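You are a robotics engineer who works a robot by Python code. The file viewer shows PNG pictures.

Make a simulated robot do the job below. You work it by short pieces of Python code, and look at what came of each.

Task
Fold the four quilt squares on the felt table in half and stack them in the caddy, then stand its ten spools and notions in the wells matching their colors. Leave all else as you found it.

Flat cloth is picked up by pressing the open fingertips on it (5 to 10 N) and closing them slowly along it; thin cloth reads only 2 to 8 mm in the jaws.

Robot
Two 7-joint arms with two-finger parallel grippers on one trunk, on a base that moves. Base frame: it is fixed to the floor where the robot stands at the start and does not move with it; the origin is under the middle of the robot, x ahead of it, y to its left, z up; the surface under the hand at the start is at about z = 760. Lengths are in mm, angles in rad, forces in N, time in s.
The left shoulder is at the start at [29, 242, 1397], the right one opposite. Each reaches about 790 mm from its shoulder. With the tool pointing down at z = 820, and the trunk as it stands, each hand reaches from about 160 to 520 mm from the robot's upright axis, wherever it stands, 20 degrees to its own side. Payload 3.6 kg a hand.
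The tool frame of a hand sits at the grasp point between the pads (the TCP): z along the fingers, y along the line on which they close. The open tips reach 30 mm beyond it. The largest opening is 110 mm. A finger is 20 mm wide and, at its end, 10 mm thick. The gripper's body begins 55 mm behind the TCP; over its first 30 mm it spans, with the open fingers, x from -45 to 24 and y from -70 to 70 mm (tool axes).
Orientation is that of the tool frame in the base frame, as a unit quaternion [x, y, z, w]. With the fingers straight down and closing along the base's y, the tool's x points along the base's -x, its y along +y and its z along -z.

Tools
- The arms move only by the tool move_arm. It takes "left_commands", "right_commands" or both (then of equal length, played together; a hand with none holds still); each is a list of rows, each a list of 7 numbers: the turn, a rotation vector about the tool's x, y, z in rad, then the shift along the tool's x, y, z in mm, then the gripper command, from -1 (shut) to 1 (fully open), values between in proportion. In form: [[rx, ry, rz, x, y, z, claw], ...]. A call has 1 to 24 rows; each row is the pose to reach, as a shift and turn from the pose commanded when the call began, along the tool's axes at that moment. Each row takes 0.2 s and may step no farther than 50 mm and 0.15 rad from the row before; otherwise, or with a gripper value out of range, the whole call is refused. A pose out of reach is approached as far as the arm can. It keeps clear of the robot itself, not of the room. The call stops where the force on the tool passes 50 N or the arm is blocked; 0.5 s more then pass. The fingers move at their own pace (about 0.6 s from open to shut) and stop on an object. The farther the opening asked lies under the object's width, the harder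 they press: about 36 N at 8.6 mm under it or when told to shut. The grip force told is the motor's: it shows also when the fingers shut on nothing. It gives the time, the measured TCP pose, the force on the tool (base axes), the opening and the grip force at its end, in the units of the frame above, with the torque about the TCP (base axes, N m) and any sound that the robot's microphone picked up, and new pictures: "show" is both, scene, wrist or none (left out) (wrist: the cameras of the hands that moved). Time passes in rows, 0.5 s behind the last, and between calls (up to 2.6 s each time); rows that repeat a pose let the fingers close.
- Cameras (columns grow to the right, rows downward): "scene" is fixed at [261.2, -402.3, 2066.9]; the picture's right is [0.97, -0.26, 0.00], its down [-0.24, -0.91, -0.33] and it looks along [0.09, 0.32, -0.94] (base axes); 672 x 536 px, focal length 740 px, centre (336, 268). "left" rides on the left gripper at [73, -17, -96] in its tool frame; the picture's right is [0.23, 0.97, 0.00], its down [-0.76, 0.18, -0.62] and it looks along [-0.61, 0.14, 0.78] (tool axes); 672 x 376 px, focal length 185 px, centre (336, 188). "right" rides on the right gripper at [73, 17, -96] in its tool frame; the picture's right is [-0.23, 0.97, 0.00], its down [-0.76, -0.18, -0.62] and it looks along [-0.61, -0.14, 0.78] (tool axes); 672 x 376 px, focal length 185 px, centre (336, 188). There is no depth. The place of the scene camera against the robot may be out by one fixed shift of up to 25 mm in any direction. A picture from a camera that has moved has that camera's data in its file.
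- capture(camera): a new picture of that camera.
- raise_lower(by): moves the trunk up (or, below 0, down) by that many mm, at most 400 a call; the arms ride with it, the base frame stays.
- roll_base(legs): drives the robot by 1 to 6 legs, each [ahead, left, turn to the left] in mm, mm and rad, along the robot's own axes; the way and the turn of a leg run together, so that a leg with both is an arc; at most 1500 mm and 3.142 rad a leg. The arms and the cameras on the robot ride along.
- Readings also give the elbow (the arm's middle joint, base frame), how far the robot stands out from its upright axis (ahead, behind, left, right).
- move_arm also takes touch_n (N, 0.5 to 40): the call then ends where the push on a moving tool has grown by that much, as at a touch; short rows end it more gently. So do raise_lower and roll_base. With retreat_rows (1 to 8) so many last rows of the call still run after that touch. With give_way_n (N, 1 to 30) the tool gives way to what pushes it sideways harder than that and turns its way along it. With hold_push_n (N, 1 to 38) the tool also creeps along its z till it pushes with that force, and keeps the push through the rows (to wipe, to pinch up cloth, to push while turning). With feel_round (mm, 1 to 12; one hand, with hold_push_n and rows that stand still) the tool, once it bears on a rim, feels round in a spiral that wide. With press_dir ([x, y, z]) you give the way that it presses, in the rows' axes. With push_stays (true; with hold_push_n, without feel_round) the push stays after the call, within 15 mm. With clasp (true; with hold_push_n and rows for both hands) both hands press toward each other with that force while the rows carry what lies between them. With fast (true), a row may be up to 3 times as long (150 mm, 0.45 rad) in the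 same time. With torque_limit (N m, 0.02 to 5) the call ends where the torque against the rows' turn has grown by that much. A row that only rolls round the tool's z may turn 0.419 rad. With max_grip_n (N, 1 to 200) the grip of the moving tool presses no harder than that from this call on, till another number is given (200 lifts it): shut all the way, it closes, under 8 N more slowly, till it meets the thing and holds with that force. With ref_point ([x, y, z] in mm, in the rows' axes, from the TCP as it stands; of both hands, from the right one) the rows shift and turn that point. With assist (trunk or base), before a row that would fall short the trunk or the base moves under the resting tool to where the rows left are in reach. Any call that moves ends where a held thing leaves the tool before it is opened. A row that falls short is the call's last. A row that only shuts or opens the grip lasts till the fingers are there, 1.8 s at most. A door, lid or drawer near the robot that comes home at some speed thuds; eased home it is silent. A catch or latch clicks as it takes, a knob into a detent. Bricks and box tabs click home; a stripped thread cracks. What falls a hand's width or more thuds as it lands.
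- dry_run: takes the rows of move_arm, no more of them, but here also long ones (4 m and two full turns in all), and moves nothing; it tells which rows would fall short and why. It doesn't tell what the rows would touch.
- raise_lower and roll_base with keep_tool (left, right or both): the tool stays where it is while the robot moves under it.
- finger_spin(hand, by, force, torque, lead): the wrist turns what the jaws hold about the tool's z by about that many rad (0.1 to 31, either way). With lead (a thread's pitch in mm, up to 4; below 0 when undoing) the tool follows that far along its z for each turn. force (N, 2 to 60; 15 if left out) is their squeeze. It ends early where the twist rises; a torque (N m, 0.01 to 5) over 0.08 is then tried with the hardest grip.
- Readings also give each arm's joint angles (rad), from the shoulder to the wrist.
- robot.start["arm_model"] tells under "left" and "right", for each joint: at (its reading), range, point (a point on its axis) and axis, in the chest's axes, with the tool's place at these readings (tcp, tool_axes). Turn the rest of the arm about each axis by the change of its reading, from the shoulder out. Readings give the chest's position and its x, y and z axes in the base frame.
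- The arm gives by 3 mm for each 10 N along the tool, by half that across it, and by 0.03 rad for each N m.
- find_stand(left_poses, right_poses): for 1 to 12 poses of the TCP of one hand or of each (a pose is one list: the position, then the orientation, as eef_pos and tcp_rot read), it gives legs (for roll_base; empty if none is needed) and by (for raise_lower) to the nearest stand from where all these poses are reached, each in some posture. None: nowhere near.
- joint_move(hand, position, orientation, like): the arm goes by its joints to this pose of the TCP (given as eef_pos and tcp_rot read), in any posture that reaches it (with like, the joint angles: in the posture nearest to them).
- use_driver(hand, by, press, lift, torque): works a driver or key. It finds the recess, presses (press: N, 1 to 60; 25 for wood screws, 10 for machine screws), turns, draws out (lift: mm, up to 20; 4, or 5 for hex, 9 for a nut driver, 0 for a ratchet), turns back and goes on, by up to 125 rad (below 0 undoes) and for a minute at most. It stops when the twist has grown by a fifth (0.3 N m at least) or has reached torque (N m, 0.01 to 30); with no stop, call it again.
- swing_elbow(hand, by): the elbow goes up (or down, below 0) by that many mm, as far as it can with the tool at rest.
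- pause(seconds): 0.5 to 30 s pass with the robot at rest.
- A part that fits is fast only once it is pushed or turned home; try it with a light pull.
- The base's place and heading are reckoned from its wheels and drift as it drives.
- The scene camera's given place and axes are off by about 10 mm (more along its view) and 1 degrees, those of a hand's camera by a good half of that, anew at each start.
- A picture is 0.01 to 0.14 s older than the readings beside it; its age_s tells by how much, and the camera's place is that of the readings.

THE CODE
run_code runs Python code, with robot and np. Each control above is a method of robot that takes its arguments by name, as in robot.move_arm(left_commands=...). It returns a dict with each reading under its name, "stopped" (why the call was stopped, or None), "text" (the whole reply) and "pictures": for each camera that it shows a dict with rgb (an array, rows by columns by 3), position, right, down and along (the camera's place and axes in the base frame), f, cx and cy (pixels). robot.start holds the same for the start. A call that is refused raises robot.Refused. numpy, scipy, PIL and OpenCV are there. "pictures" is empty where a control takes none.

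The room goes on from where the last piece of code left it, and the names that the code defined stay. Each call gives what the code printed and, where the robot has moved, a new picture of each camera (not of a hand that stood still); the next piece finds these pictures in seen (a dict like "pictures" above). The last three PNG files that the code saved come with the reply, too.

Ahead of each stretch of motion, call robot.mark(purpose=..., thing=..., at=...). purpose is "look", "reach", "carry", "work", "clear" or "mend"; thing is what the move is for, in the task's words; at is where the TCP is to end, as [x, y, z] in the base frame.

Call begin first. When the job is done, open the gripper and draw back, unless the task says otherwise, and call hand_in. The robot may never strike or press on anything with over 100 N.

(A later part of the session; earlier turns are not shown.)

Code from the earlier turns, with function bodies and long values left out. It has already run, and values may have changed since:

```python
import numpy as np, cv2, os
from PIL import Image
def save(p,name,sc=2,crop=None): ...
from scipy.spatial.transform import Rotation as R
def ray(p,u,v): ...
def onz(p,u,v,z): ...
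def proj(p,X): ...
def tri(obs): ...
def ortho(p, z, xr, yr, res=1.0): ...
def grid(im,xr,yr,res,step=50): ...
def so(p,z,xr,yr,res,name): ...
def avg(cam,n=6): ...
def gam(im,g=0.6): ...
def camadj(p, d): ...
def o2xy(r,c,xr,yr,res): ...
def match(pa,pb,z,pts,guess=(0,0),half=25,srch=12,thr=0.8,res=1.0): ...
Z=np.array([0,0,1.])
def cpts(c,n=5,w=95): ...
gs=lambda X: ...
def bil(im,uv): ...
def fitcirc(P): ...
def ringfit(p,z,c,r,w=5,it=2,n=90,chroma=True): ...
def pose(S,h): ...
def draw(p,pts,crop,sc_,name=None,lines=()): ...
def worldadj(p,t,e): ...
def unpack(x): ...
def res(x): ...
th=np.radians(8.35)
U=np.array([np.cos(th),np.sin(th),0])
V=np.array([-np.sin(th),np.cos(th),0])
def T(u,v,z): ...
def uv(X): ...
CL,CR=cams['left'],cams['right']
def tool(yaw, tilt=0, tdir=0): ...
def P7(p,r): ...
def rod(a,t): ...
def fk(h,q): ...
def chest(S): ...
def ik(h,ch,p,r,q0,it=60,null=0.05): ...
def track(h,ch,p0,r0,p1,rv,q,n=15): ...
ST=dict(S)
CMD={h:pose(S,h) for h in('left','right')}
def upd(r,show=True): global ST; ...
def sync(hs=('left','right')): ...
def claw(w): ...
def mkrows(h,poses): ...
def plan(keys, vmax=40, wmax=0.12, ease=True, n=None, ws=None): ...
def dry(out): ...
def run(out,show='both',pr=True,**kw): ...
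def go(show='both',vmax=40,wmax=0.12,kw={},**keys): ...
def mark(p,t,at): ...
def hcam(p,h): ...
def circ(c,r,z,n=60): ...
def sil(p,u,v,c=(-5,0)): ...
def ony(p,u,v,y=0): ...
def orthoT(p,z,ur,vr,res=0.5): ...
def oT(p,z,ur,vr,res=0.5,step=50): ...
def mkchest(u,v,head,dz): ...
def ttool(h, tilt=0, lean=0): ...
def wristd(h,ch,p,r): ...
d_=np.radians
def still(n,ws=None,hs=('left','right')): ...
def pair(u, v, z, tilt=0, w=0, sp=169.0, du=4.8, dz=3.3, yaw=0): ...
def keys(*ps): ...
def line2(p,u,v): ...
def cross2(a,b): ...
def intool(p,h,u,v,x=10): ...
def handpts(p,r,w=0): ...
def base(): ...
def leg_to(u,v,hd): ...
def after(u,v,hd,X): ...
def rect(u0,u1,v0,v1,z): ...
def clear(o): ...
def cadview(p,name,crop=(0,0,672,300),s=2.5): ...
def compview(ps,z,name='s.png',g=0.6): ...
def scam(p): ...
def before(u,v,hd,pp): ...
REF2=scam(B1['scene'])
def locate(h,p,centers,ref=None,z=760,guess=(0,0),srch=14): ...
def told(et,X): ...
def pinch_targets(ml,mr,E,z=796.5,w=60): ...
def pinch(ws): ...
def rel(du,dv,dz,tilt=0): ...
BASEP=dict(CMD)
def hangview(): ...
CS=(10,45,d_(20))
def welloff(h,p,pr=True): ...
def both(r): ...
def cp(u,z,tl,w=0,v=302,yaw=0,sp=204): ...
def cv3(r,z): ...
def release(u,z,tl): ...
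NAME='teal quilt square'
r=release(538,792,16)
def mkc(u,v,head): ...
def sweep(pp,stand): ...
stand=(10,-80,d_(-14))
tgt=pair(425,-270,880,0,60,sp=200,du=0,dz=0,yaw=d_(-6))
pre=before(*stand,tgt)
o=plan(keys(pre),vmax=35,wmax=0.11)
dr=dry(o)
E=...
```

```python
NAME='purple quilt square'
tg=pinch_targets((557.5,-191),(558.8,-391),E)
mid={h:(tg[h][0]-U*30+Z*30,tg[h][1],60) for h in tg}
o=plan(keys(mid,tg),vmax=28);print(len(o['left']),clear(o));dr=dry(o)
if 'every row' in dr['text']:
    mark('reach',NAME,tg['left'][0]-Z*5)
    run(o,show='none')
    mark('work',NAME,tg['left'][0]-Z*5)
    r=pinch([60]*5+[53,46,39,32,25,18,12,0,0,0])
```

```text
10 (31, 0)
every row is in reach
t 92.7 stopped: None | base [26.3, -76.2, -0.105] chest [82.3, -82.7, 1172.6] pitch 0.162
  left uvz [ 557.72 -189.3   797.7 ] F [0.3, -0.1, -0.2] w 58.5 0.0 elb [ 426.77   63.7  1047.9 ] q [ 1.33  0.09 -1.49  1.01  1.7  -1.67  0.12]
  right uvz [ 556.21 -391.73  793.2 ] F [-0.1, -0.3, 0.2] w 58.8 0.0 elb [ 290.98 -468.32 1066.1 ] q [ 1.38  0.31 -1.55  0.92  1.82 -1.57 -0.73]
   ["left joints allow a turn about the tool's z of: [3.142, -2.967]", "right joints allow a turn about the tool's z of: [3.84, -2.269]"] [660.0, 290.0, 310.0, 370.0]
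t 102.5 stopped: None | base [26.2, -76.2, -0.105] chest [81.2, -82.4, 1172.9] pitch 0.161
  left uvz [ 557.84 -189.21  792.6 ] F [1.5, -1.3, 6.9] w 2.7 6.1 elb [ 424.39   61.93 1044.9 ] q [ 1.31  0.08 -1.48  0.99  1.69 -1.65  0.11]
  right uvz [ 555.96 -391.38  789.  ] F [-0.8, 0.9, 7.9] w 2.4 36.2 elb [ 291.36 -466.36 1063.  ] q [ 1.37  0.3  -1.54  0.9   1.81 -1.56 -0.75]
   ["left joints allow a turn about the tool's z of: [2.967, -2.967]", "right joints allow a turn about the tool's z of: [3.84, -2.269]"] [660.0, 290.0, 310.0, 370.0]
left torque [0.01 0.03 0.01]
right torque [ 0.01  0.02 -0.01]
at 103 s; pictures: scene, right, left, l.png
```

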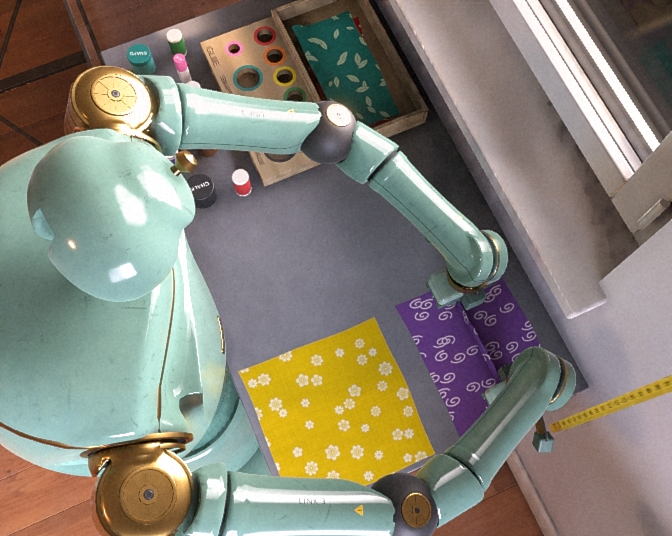

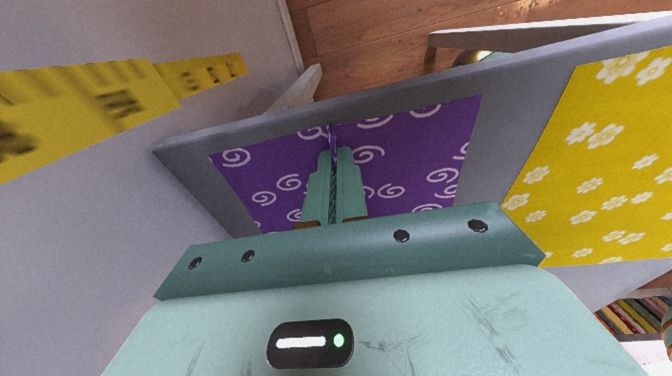

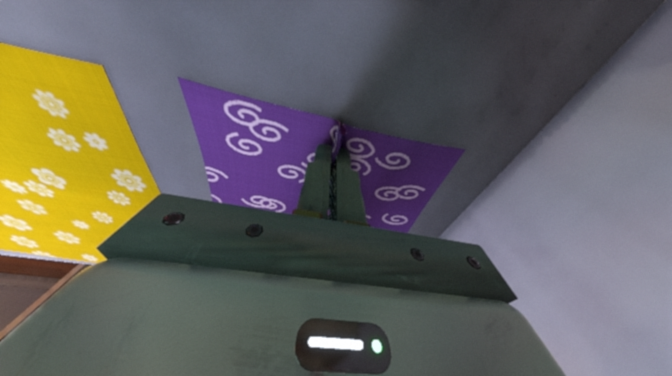

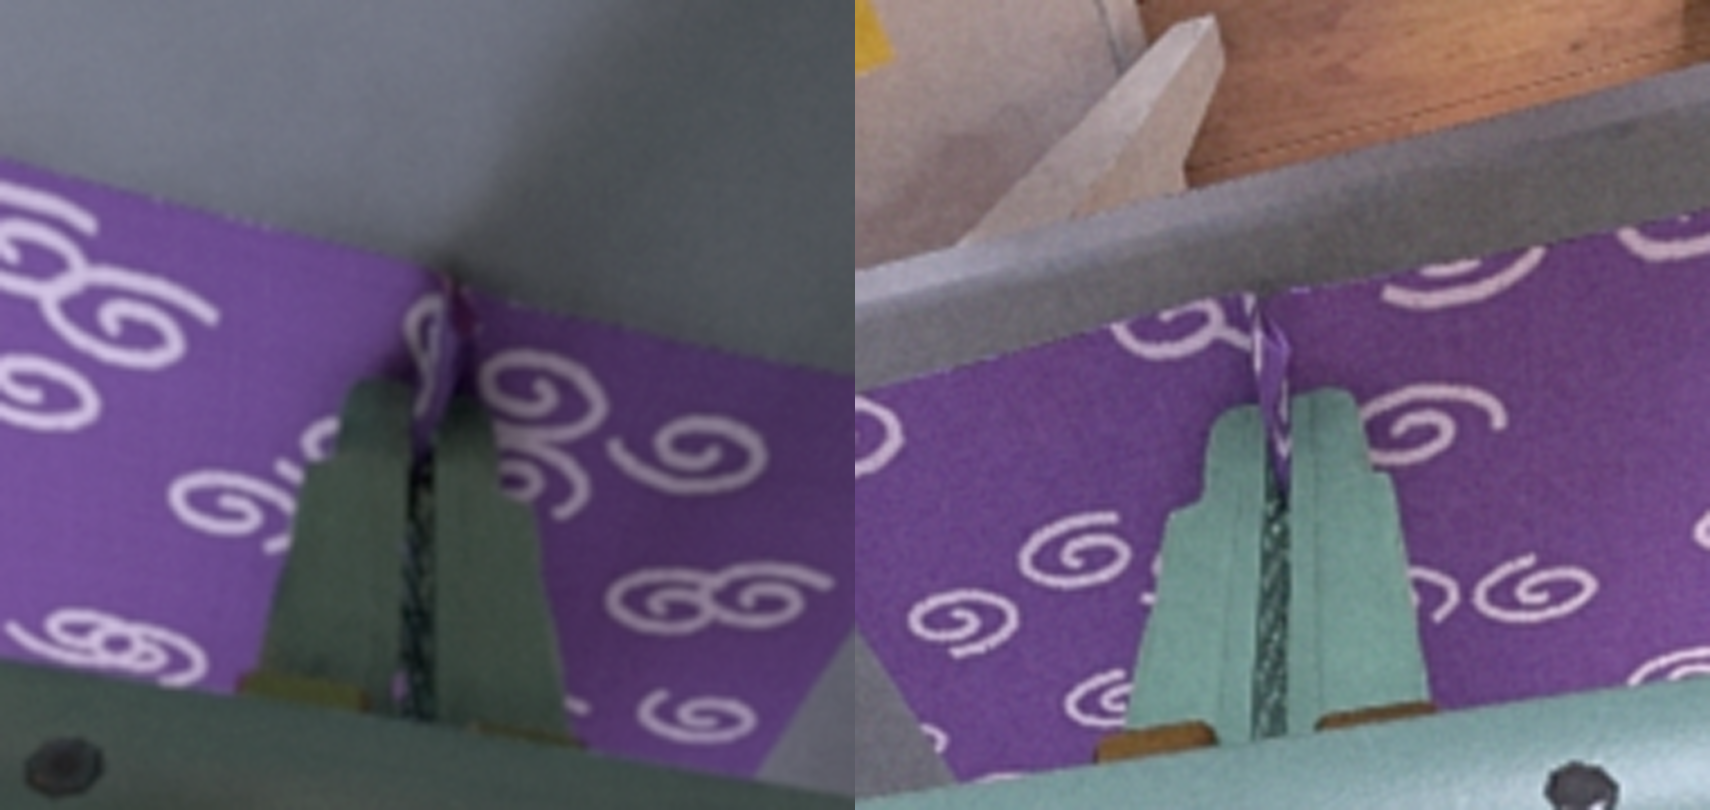

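```python
pR=hcam(r['pictures']['right'],'right');save(gam(pR['rgb'],0.6),'r.png',6,(400,0,672,110))
print('leg foot',[uv(onz(pR,*c,0))[:2] for c in((430,32),(430,46))],'far leg',uv(onz(pR,318,66,0))[:2],'wheel',[uv(onz(pR,470,55,z))[:2] for z in(40,80,120)])
def rel(du,dv,dz,tilt=0,yaw=0):
    out={};tips={h:BASEP[h][0]+30*BASEP[h][1].as_matrix()[:,2] for h in BASEP};c=(tips['left']+tips['right'])/2;Ry=R.from_euler('z',d_(yaw))
    for h in('left','right'):
        r2=Ry*R.from_rotvec(-V*d_(tilt))*BASEP[h][1]
        out[h]=(c+Ry.apply(tips[h]-c)+T(du,dv,dz)-30*r2.as_matrix()[:,2],r2,0)
    return out
BASEP=dict(CMD)
k=keys(rel(-3,0,22),rel(-35,0,80,4),rel(-80,5,145,6,-2),rel(-125,20,190,6,-7))
o=plan(k,vmax=24);print(len(o['left']),clear(o),sweep({h:k[h][-1] for h in k},CS));dr=dry(o)
if 'every row' in dr['text']:
    mark('work',NAME,k['left'][-1][0])
    r=run(o);hangview()
```

```text
leg foot [array([ 193.87, -410.35]), array([ 190.23, -367.75])] far leg [ 623.78 -400.42] wheel [array([  57.87, -311.3 ]), array([  80.7 , -318.48]), array([ 103.53, -325.66])]
14 (19, 29) 578
every row is in reach
t 106.7 stopped: None | base [26.2, -76.2, -0.105] chest [82.1, -82.7, 1172.5] pitch 0.161
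  left uvz [ 442.45 -170.36  979.  ] F [0.3, -1.0, -0.2] w 2.4 6.1 elb [ 460.34  119.52 1161.  ] q [ 1.7   0.29 -1.54  1.84  2.09 -1.97  0.76]
  right uvz [ 415.22 -370.32  975.6 ] F [0.2, 0.9, 0.4] w 2.0 35.7 elb [ 209.89 -587.61 1170.  ] q [ 1.74  0.8  -1.59  2.02  2.06 -1.83  0.09]
   ["left joints allow a turn about the tool's z of: [4.189, -3.142]", "right joints allow a turn about the tool's z of: [3.316, -3.665]"] [520.0, 290.0, 350.0, 500.0]
at 107 s; pictures: scene, right, left, r.png, l.png
```

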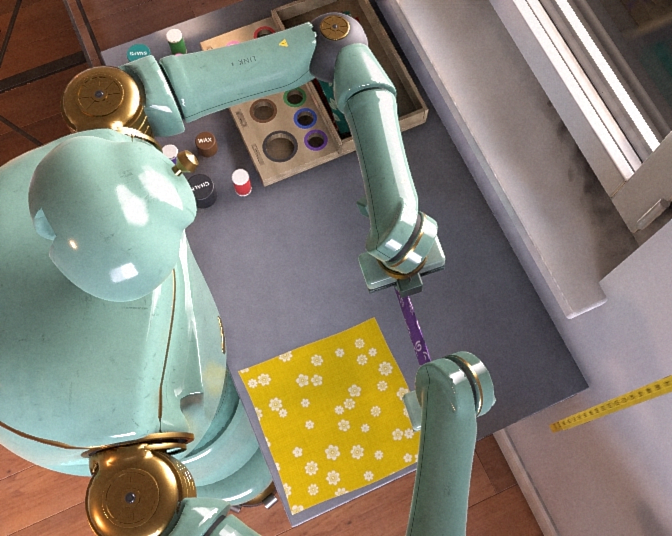

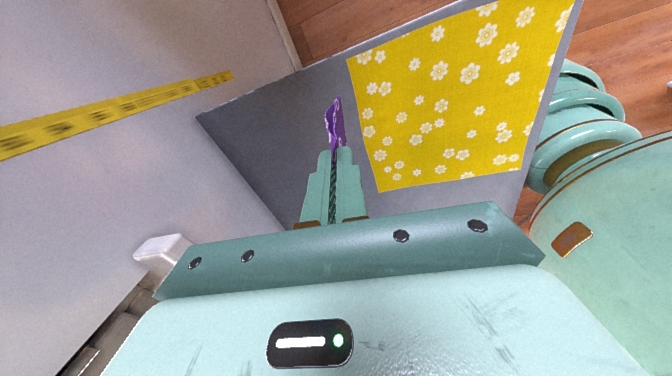

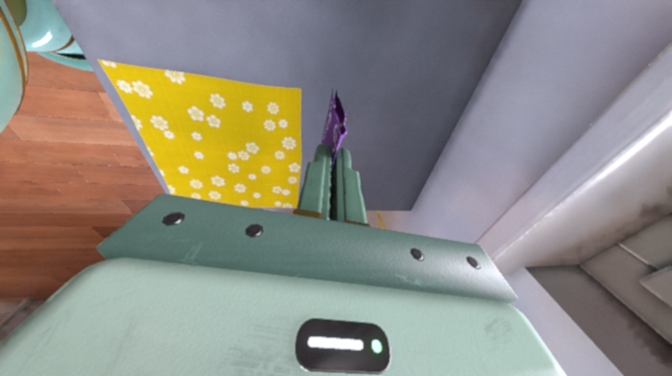

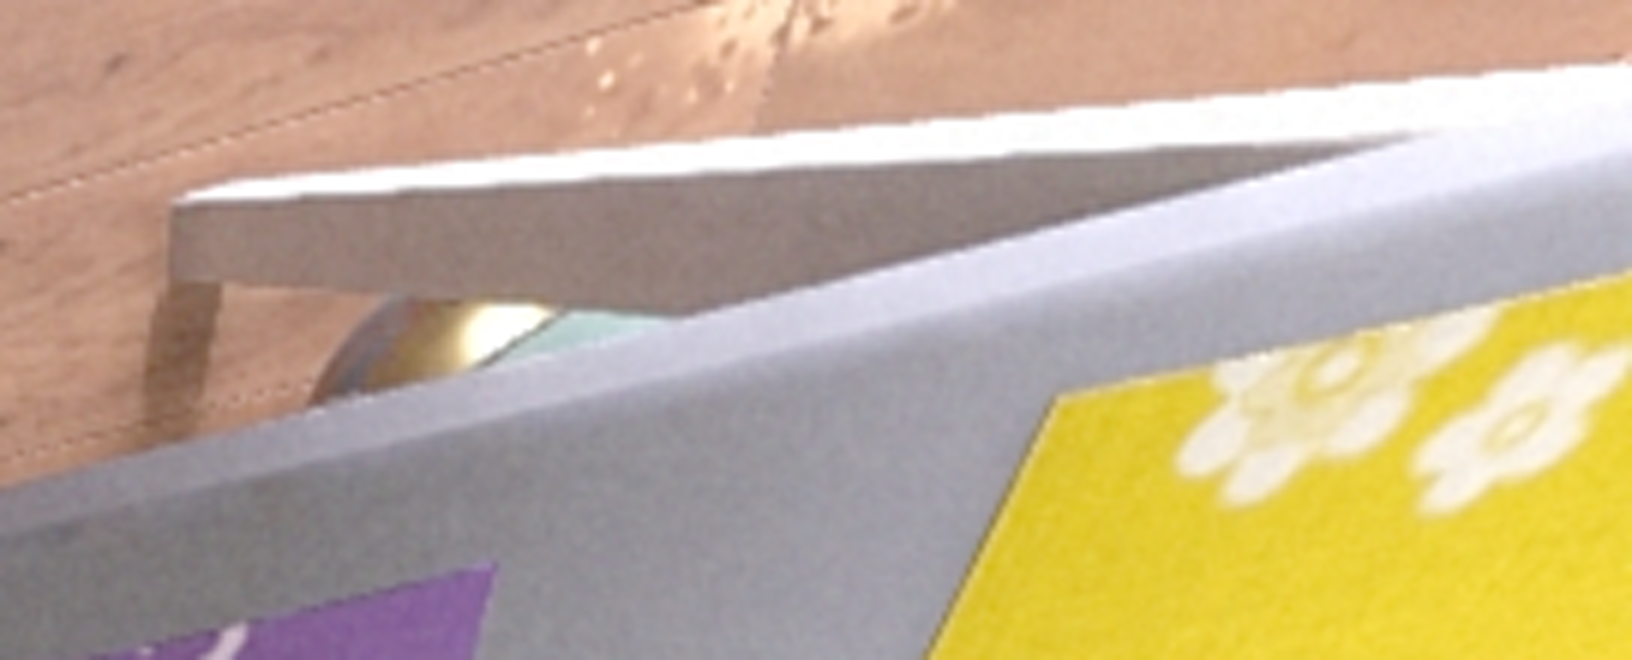

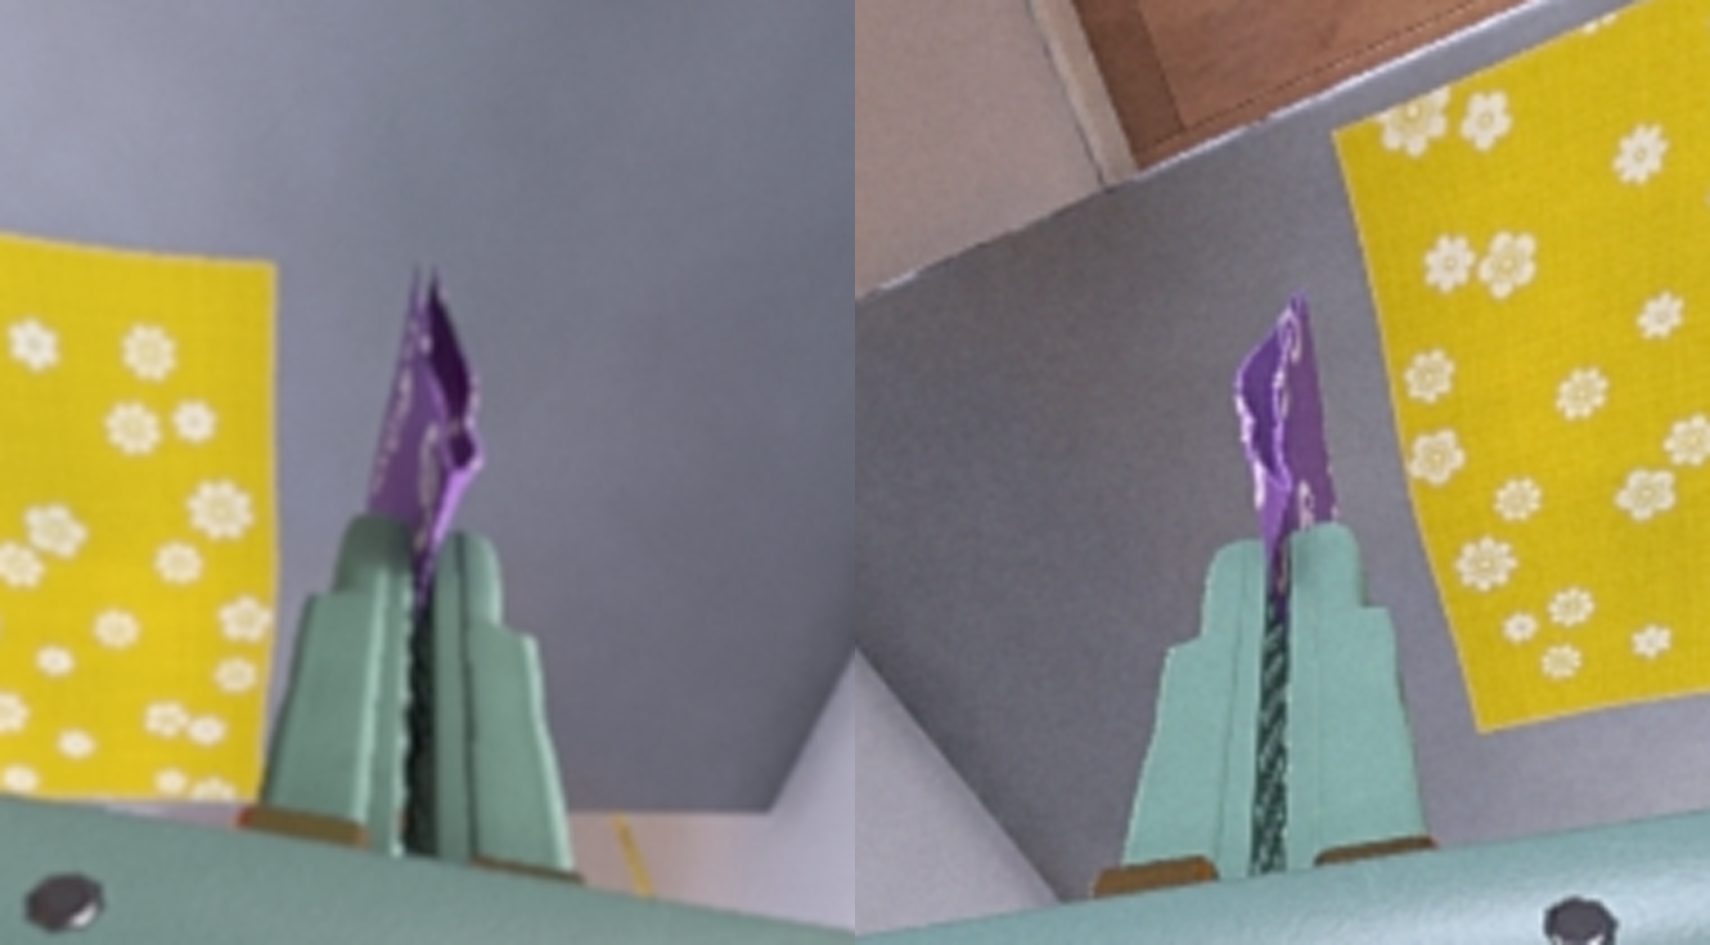

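```python
mark('carry',NAME,after(*CS,ST['left_eef_pos']))
upd(robot.roll_base(legs=[leg_to(*CS)]));sync();print(uv(base()[0]),np.degrees(base()[1]-th))
F2={c:avg(c,3) for c in('left','right')};SF2=dict(ST)
offs={h:welloff(h,F2[h]) for h in F2};print(offs)
def cp(u,z,tl,w=0,v=303,yaw=0,sp=203): return pair(u,v,z,d_(tl),w,sp=sp,du=3,dz=2,yaw=d_(yaw))
k=keys(cp(492,950,20,v=230,yaw=12),cp(555,940,40,v=292,yaw=2),cp(606,916,52),cp(634,893,56))
o=plan(k,vmax=28,wmax=0.1);print(len(o['left']),clear(o));dr=dry(o)
if 'every row' in dr['text'] and all(x is None or np.abs(x).max()<8 for x in offs.values()):
    mark('carry',NAME,k['left'][-1][0])
    r=run(o);both(r)
```

```text
t 109.0 stopped: None | base [-3.1, 44.2, 0.501] chest [51.6, 75.2, 1172.6] pitch 0.162
  left uvz [412.84 214.62 978.2 ] F [0.5, -0.8, -0.2] w 2.4 6.0 elb [ 263.89  462.68 1161.1 ] q [ 1.7   0.29 -1.54  1.84  2.08 -1.97  0.76]
  right uvz [503.4   34.16 975.6 ] F [-0.6, 0.8, 0.3] w 2.0 35.9 elb [ 456.78 -262.11 1170.  ] q [ 1.74  0.8  -1.59  2.02  2.06 -1.83  0.09]
   [] [520.0, 300.0, 350.0, 500.0]
[ 3.35 44.18] 20.355185536054243
left chalk [0.26 3.92] 32.8 1.0
left wax [0.23 4.25] 26.0 1.0
right chalk [-1.54 -2.55] 32.3 0.86
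{'left': array([0.25, 4.09]), 'right': array([-1.54, -2.55])}
16 (28, 79)
every row is in reach
t 113.6 stopped: None | base [-3.0, 44.0, 0.499] chest [51.7, 74.9, 1172.6] pitch 0.162
  left uvz [611.34 403.9  911.6 ] F [-0.1, -1.8, -0.1] w 2.4 6.3 elb [ 183.97  509.69 1032.1 ] q [ 1.19  0.52 -1.21  1.43  0.74 -0.86 -0.62]
  right uvz [608.11 200.82 908.7 ] F [-0.3, 1.8, 0.2] w 2.4 35.9 elb [ 461.19  -66.78 1128.2 ] q [ 1.63  0.15 -1.94  1.49  1.08 -1.77  0.95]
   ["left joints allow a turn about the tool's z of: [3.84, -4.189]", "right joints allow a turn about the tool's z of: [3.142, -4.189]"] [720.0, 300.0, 450.0, 330.0]
at 114 s; pictures: scene, right, left, l.png, s.png
```

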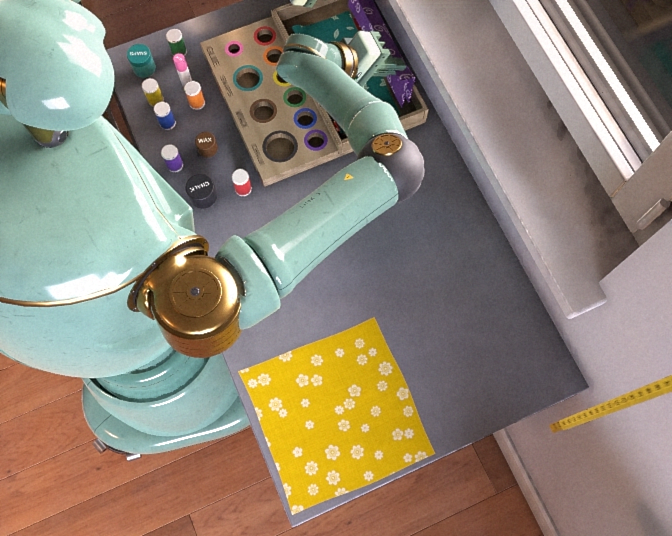

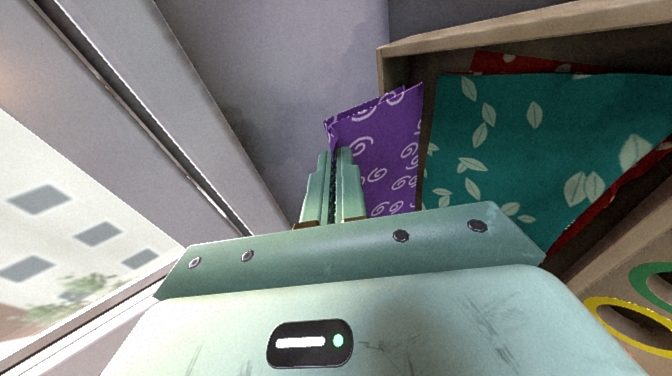

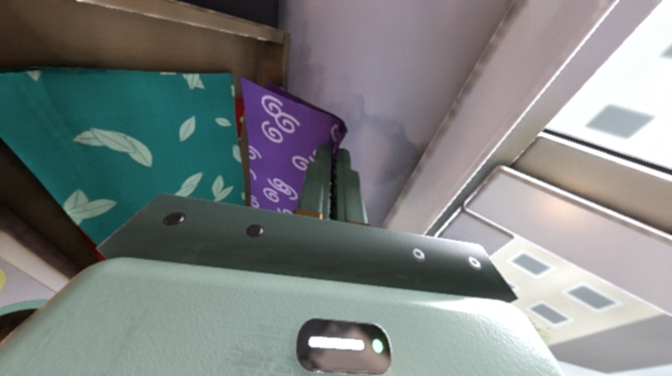

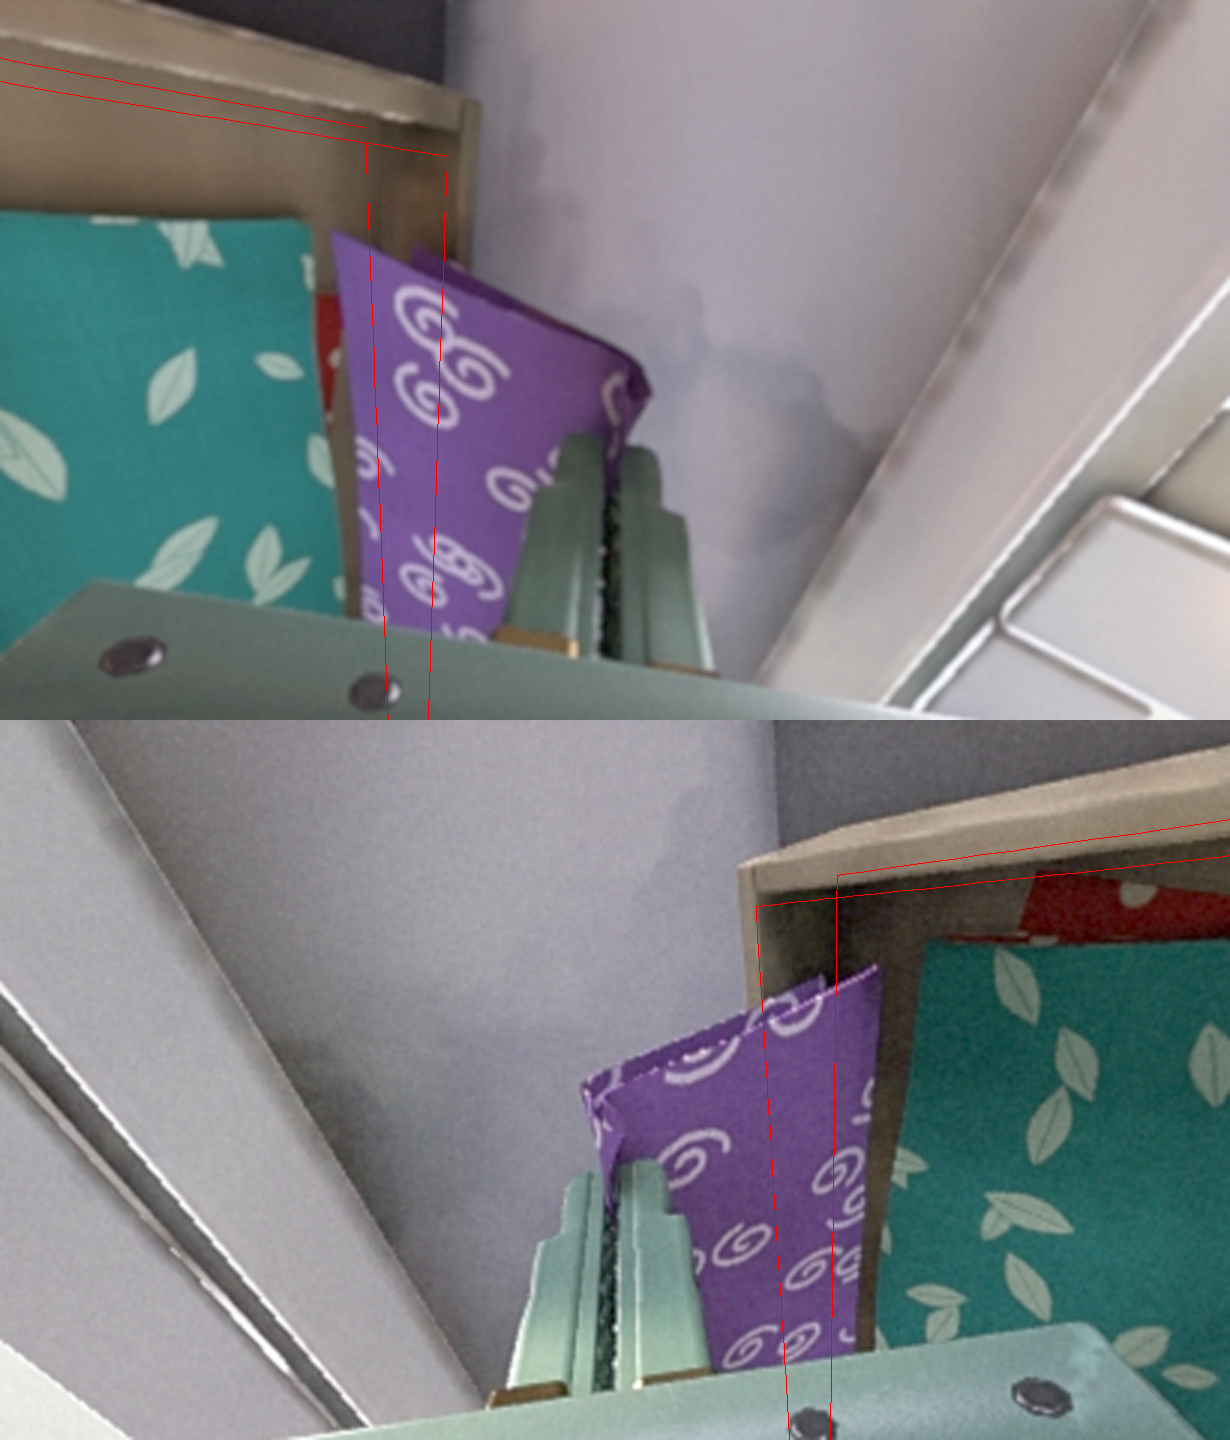

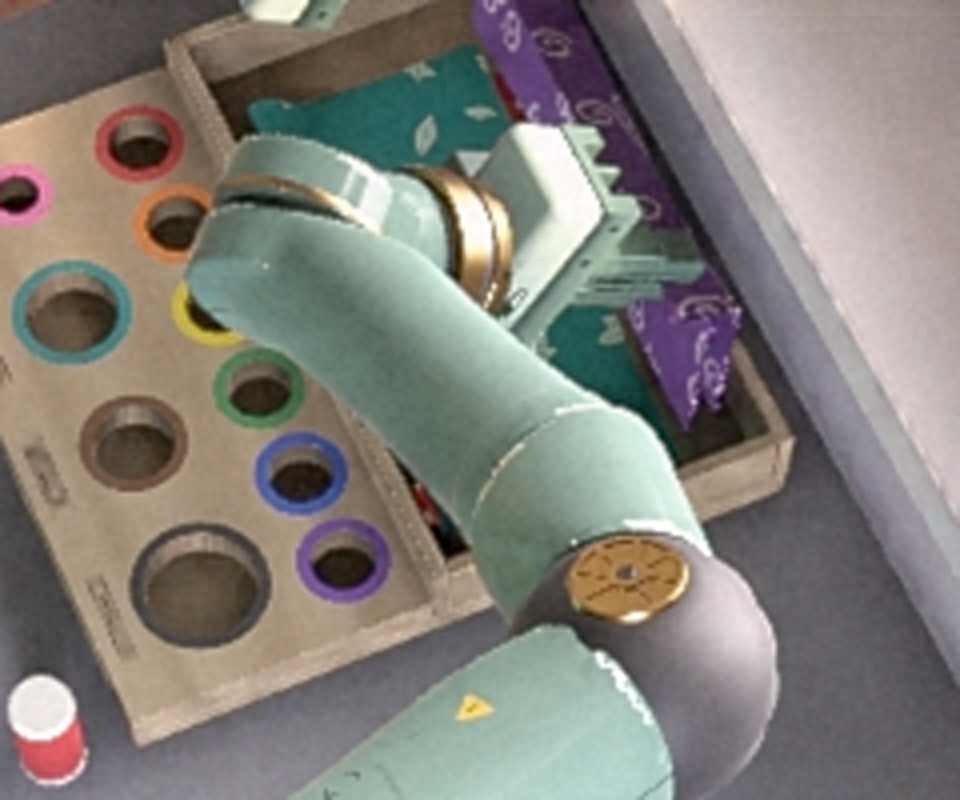

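```python
k=keys(cp(622,878,52),cp(595,857,43),cp(568,832,32),cp(550,811,23),cp(539,796,17))
o=plan(k,vmax=12,wmax=0.07);print(len(o['left']),clear(o));dr=dry(o)
if 'every row' in dr['text']:
    mark('carry',NAME,k['left'][-1][0])
    r=run(o);cv3(r,781)
```

```text
14 (30, 21)
every row is in reach
t 116.9 stopped: None | base [-3.0, 44.0, 0.499] chest [51.7, 74.9, 1172.6] pitch 0.162
  left uvz [532.03 404.12 826.2 ] F [0.4, -2.6, -0.3] w 2.4 6.0 elb [ 204.9   499.44 1047.1 ] q [ 1.28  0.47 -1.33  1.28  1.45 -1.43 -0.7 ]
  right uvz [529.08 200.9  823.7 ] F [-0.3, 2.5, 0.3] w 2.0 36.2 elb [ 455.82  -75.8  1087.9 ] q [ 1.49  0.18 -1.76  1.39  1.54 -1.58  0.58]
   ["left joints allow a turn about the tool's z of: [2.269, -3.665]", "right joints allow a turn about the tool's z of: [2.443, -3.491]"] [660.0, 300.0, 430.0, 330.0]
at 117 s; pictures: scene, right, left, s.png
```

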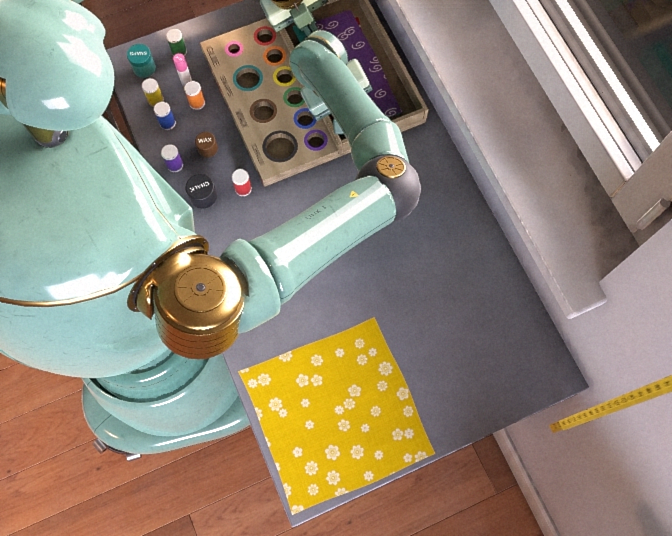

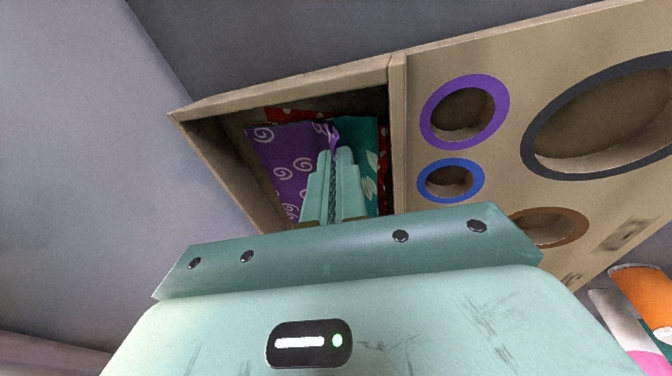

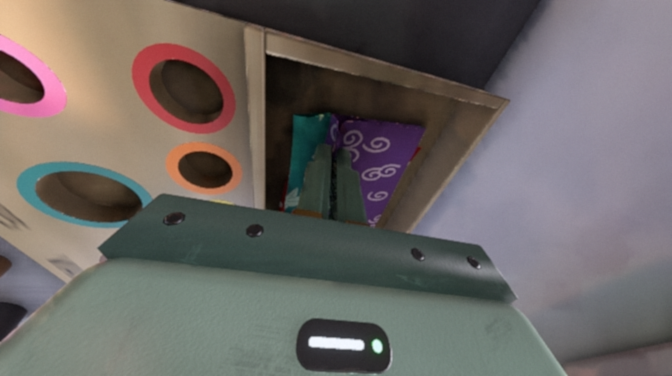

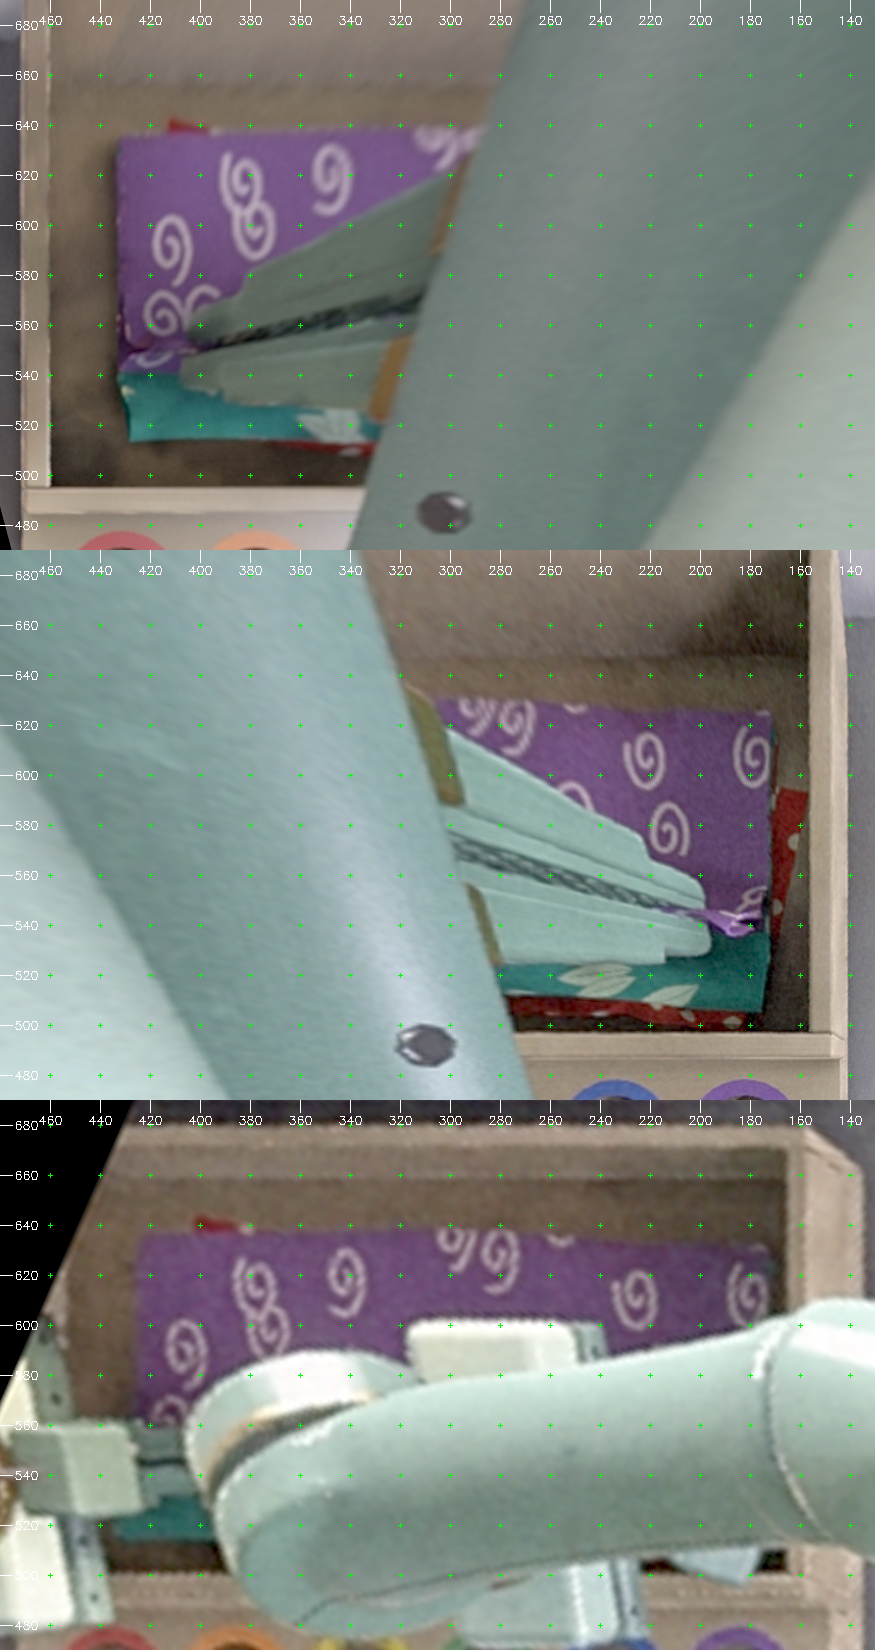

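```python
r=release(538,795,16);cv3(r,783);os.replace('s.png','purple_laid.png')
stand=(0,10,d_(-19))
tgt=pair(305,-275,875,0,60,sp=200,du=0,dz=0,yaw=d_(-4))
pre=before(*stand,tgt);print('most u in the sweep',sweep(pre,stand),[uv(x[0]) for x in pre.values()])
o=plan(keys(pre),vmax=38,wmax=0.11);print(len(o['left']),clear(o));dr=dry(o)
```

```text
(64, 15)
7 (53, 14)
t 119.7 stopped: None | base [-3.0, 44.0, 0.499] chest [51.6, 74.8, 1172.7] pitch 0.161
  left uvz [518.37 404.71 912.1 ] F [0.1, -0.2, -0.2] w 28.2 0.1 elb [ 225.12  501.52 1099.1 ] q [ 1.47  0.45 -1.34  1.28  1.84 -1.83 -0.55]
  right uvz [515.48 200.47 908.7 ] F [-0.1, -0.1, 0.1] w 28.9 0.0 elb [ 466.57  -84.55 1139.  ] q [ 1.64  0.22 -1.68  1.43  1.93 -1.73  0.54]
   ["left joints allow a turn about the tool's z of: [2.443, -3.665]", "right joints allow a turn about the tool's z of: [2.967, -3.665]"] [660.0, 300.0, 430.0, 340.0]
most u in the sweep 568 [array([362.23,  97.85, 905.  ]), array([477.79, -65.37, 905.  ])]
12 (56, 65)
every row is in reach
at 120 s; pictures: scene, right, left, purple_laid.png
```

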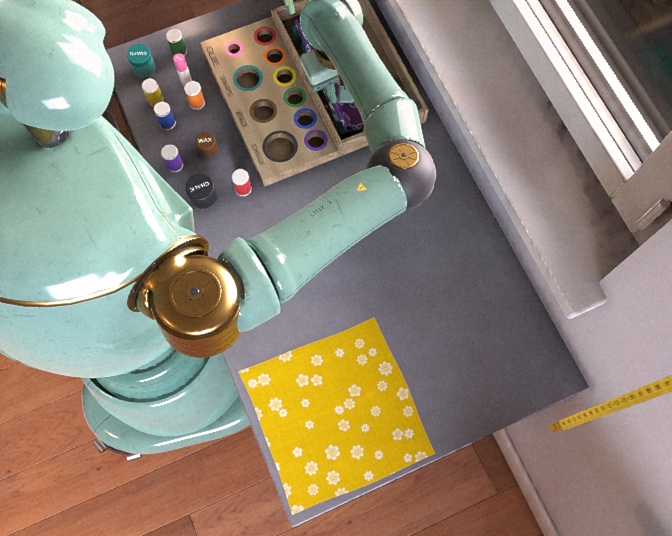

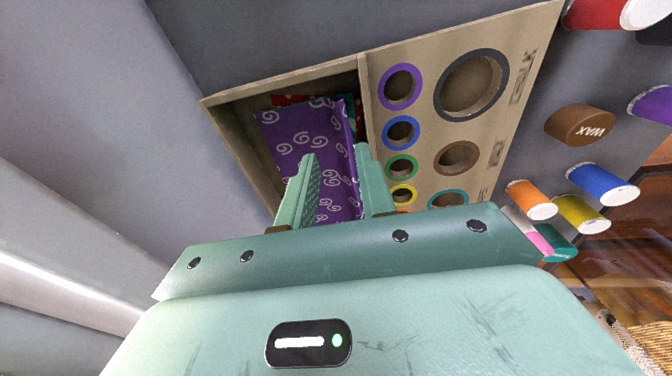

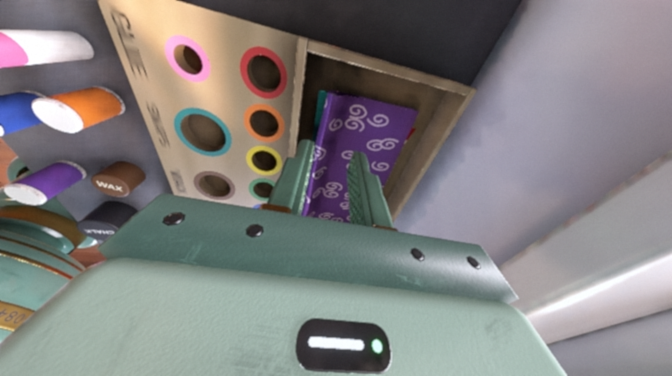

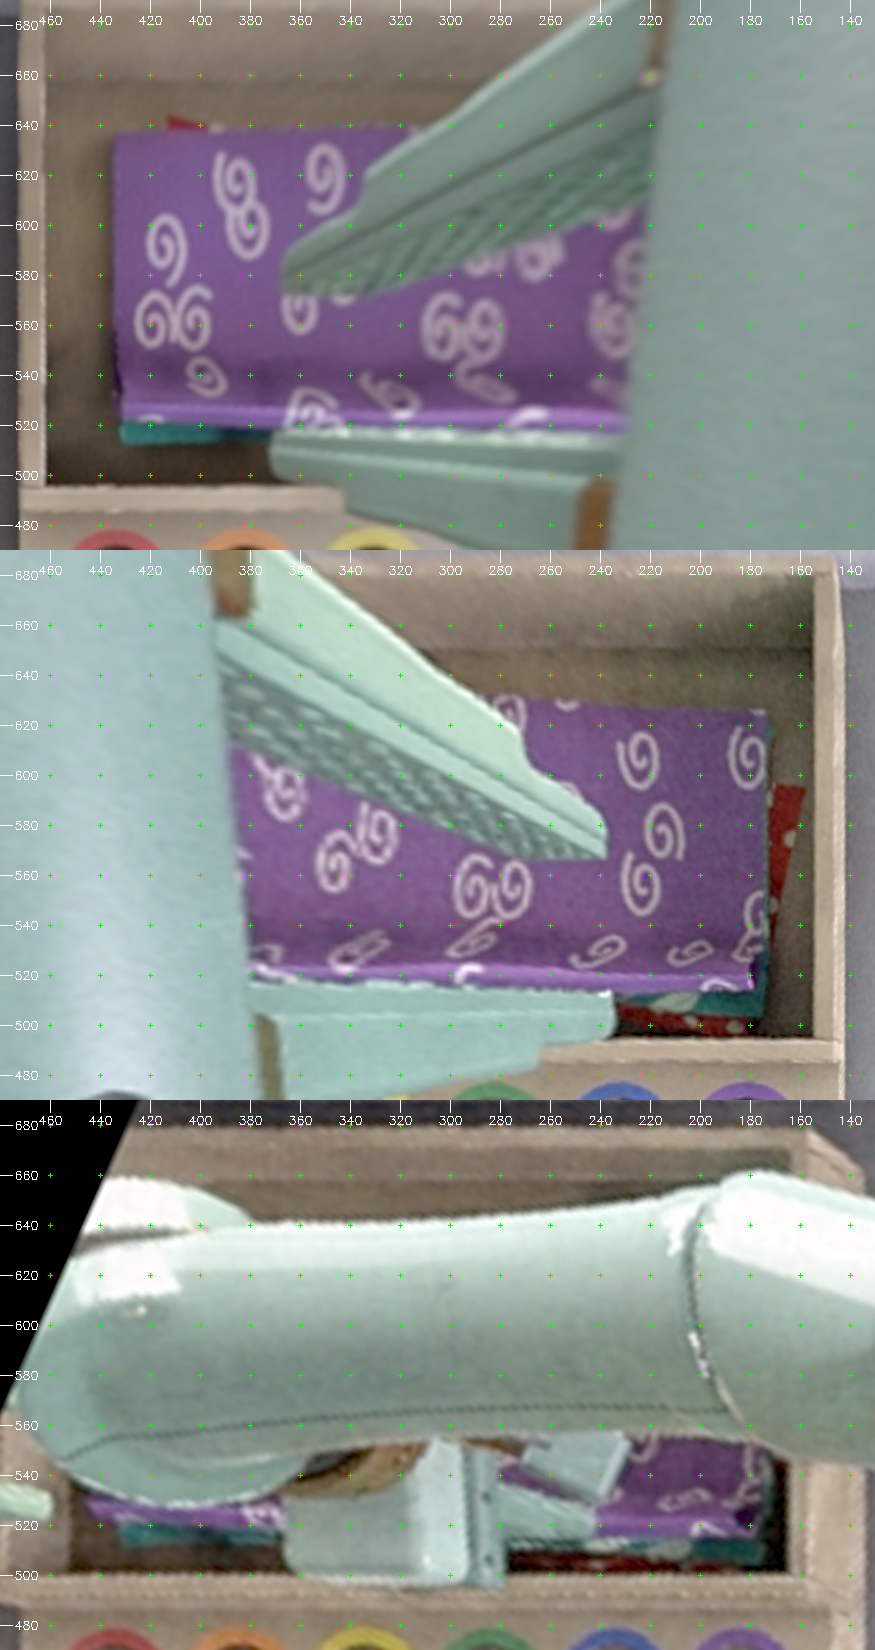

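```python
G={c:avg(c,4) for c in('left','right','scene')}
save(gam(G['right']['rgb'],0.6),'r.png',8,(240,70,400,230))
save(gam(G['left']['rgb'],0.6),'l.png',8,(280,70,440,230))
save(gam(G['scene']['rgb'],0.6),'s.png',8,(270,0,400,150))
```

```text
at 120 s; pictures: r.png, l.png, s.png
```

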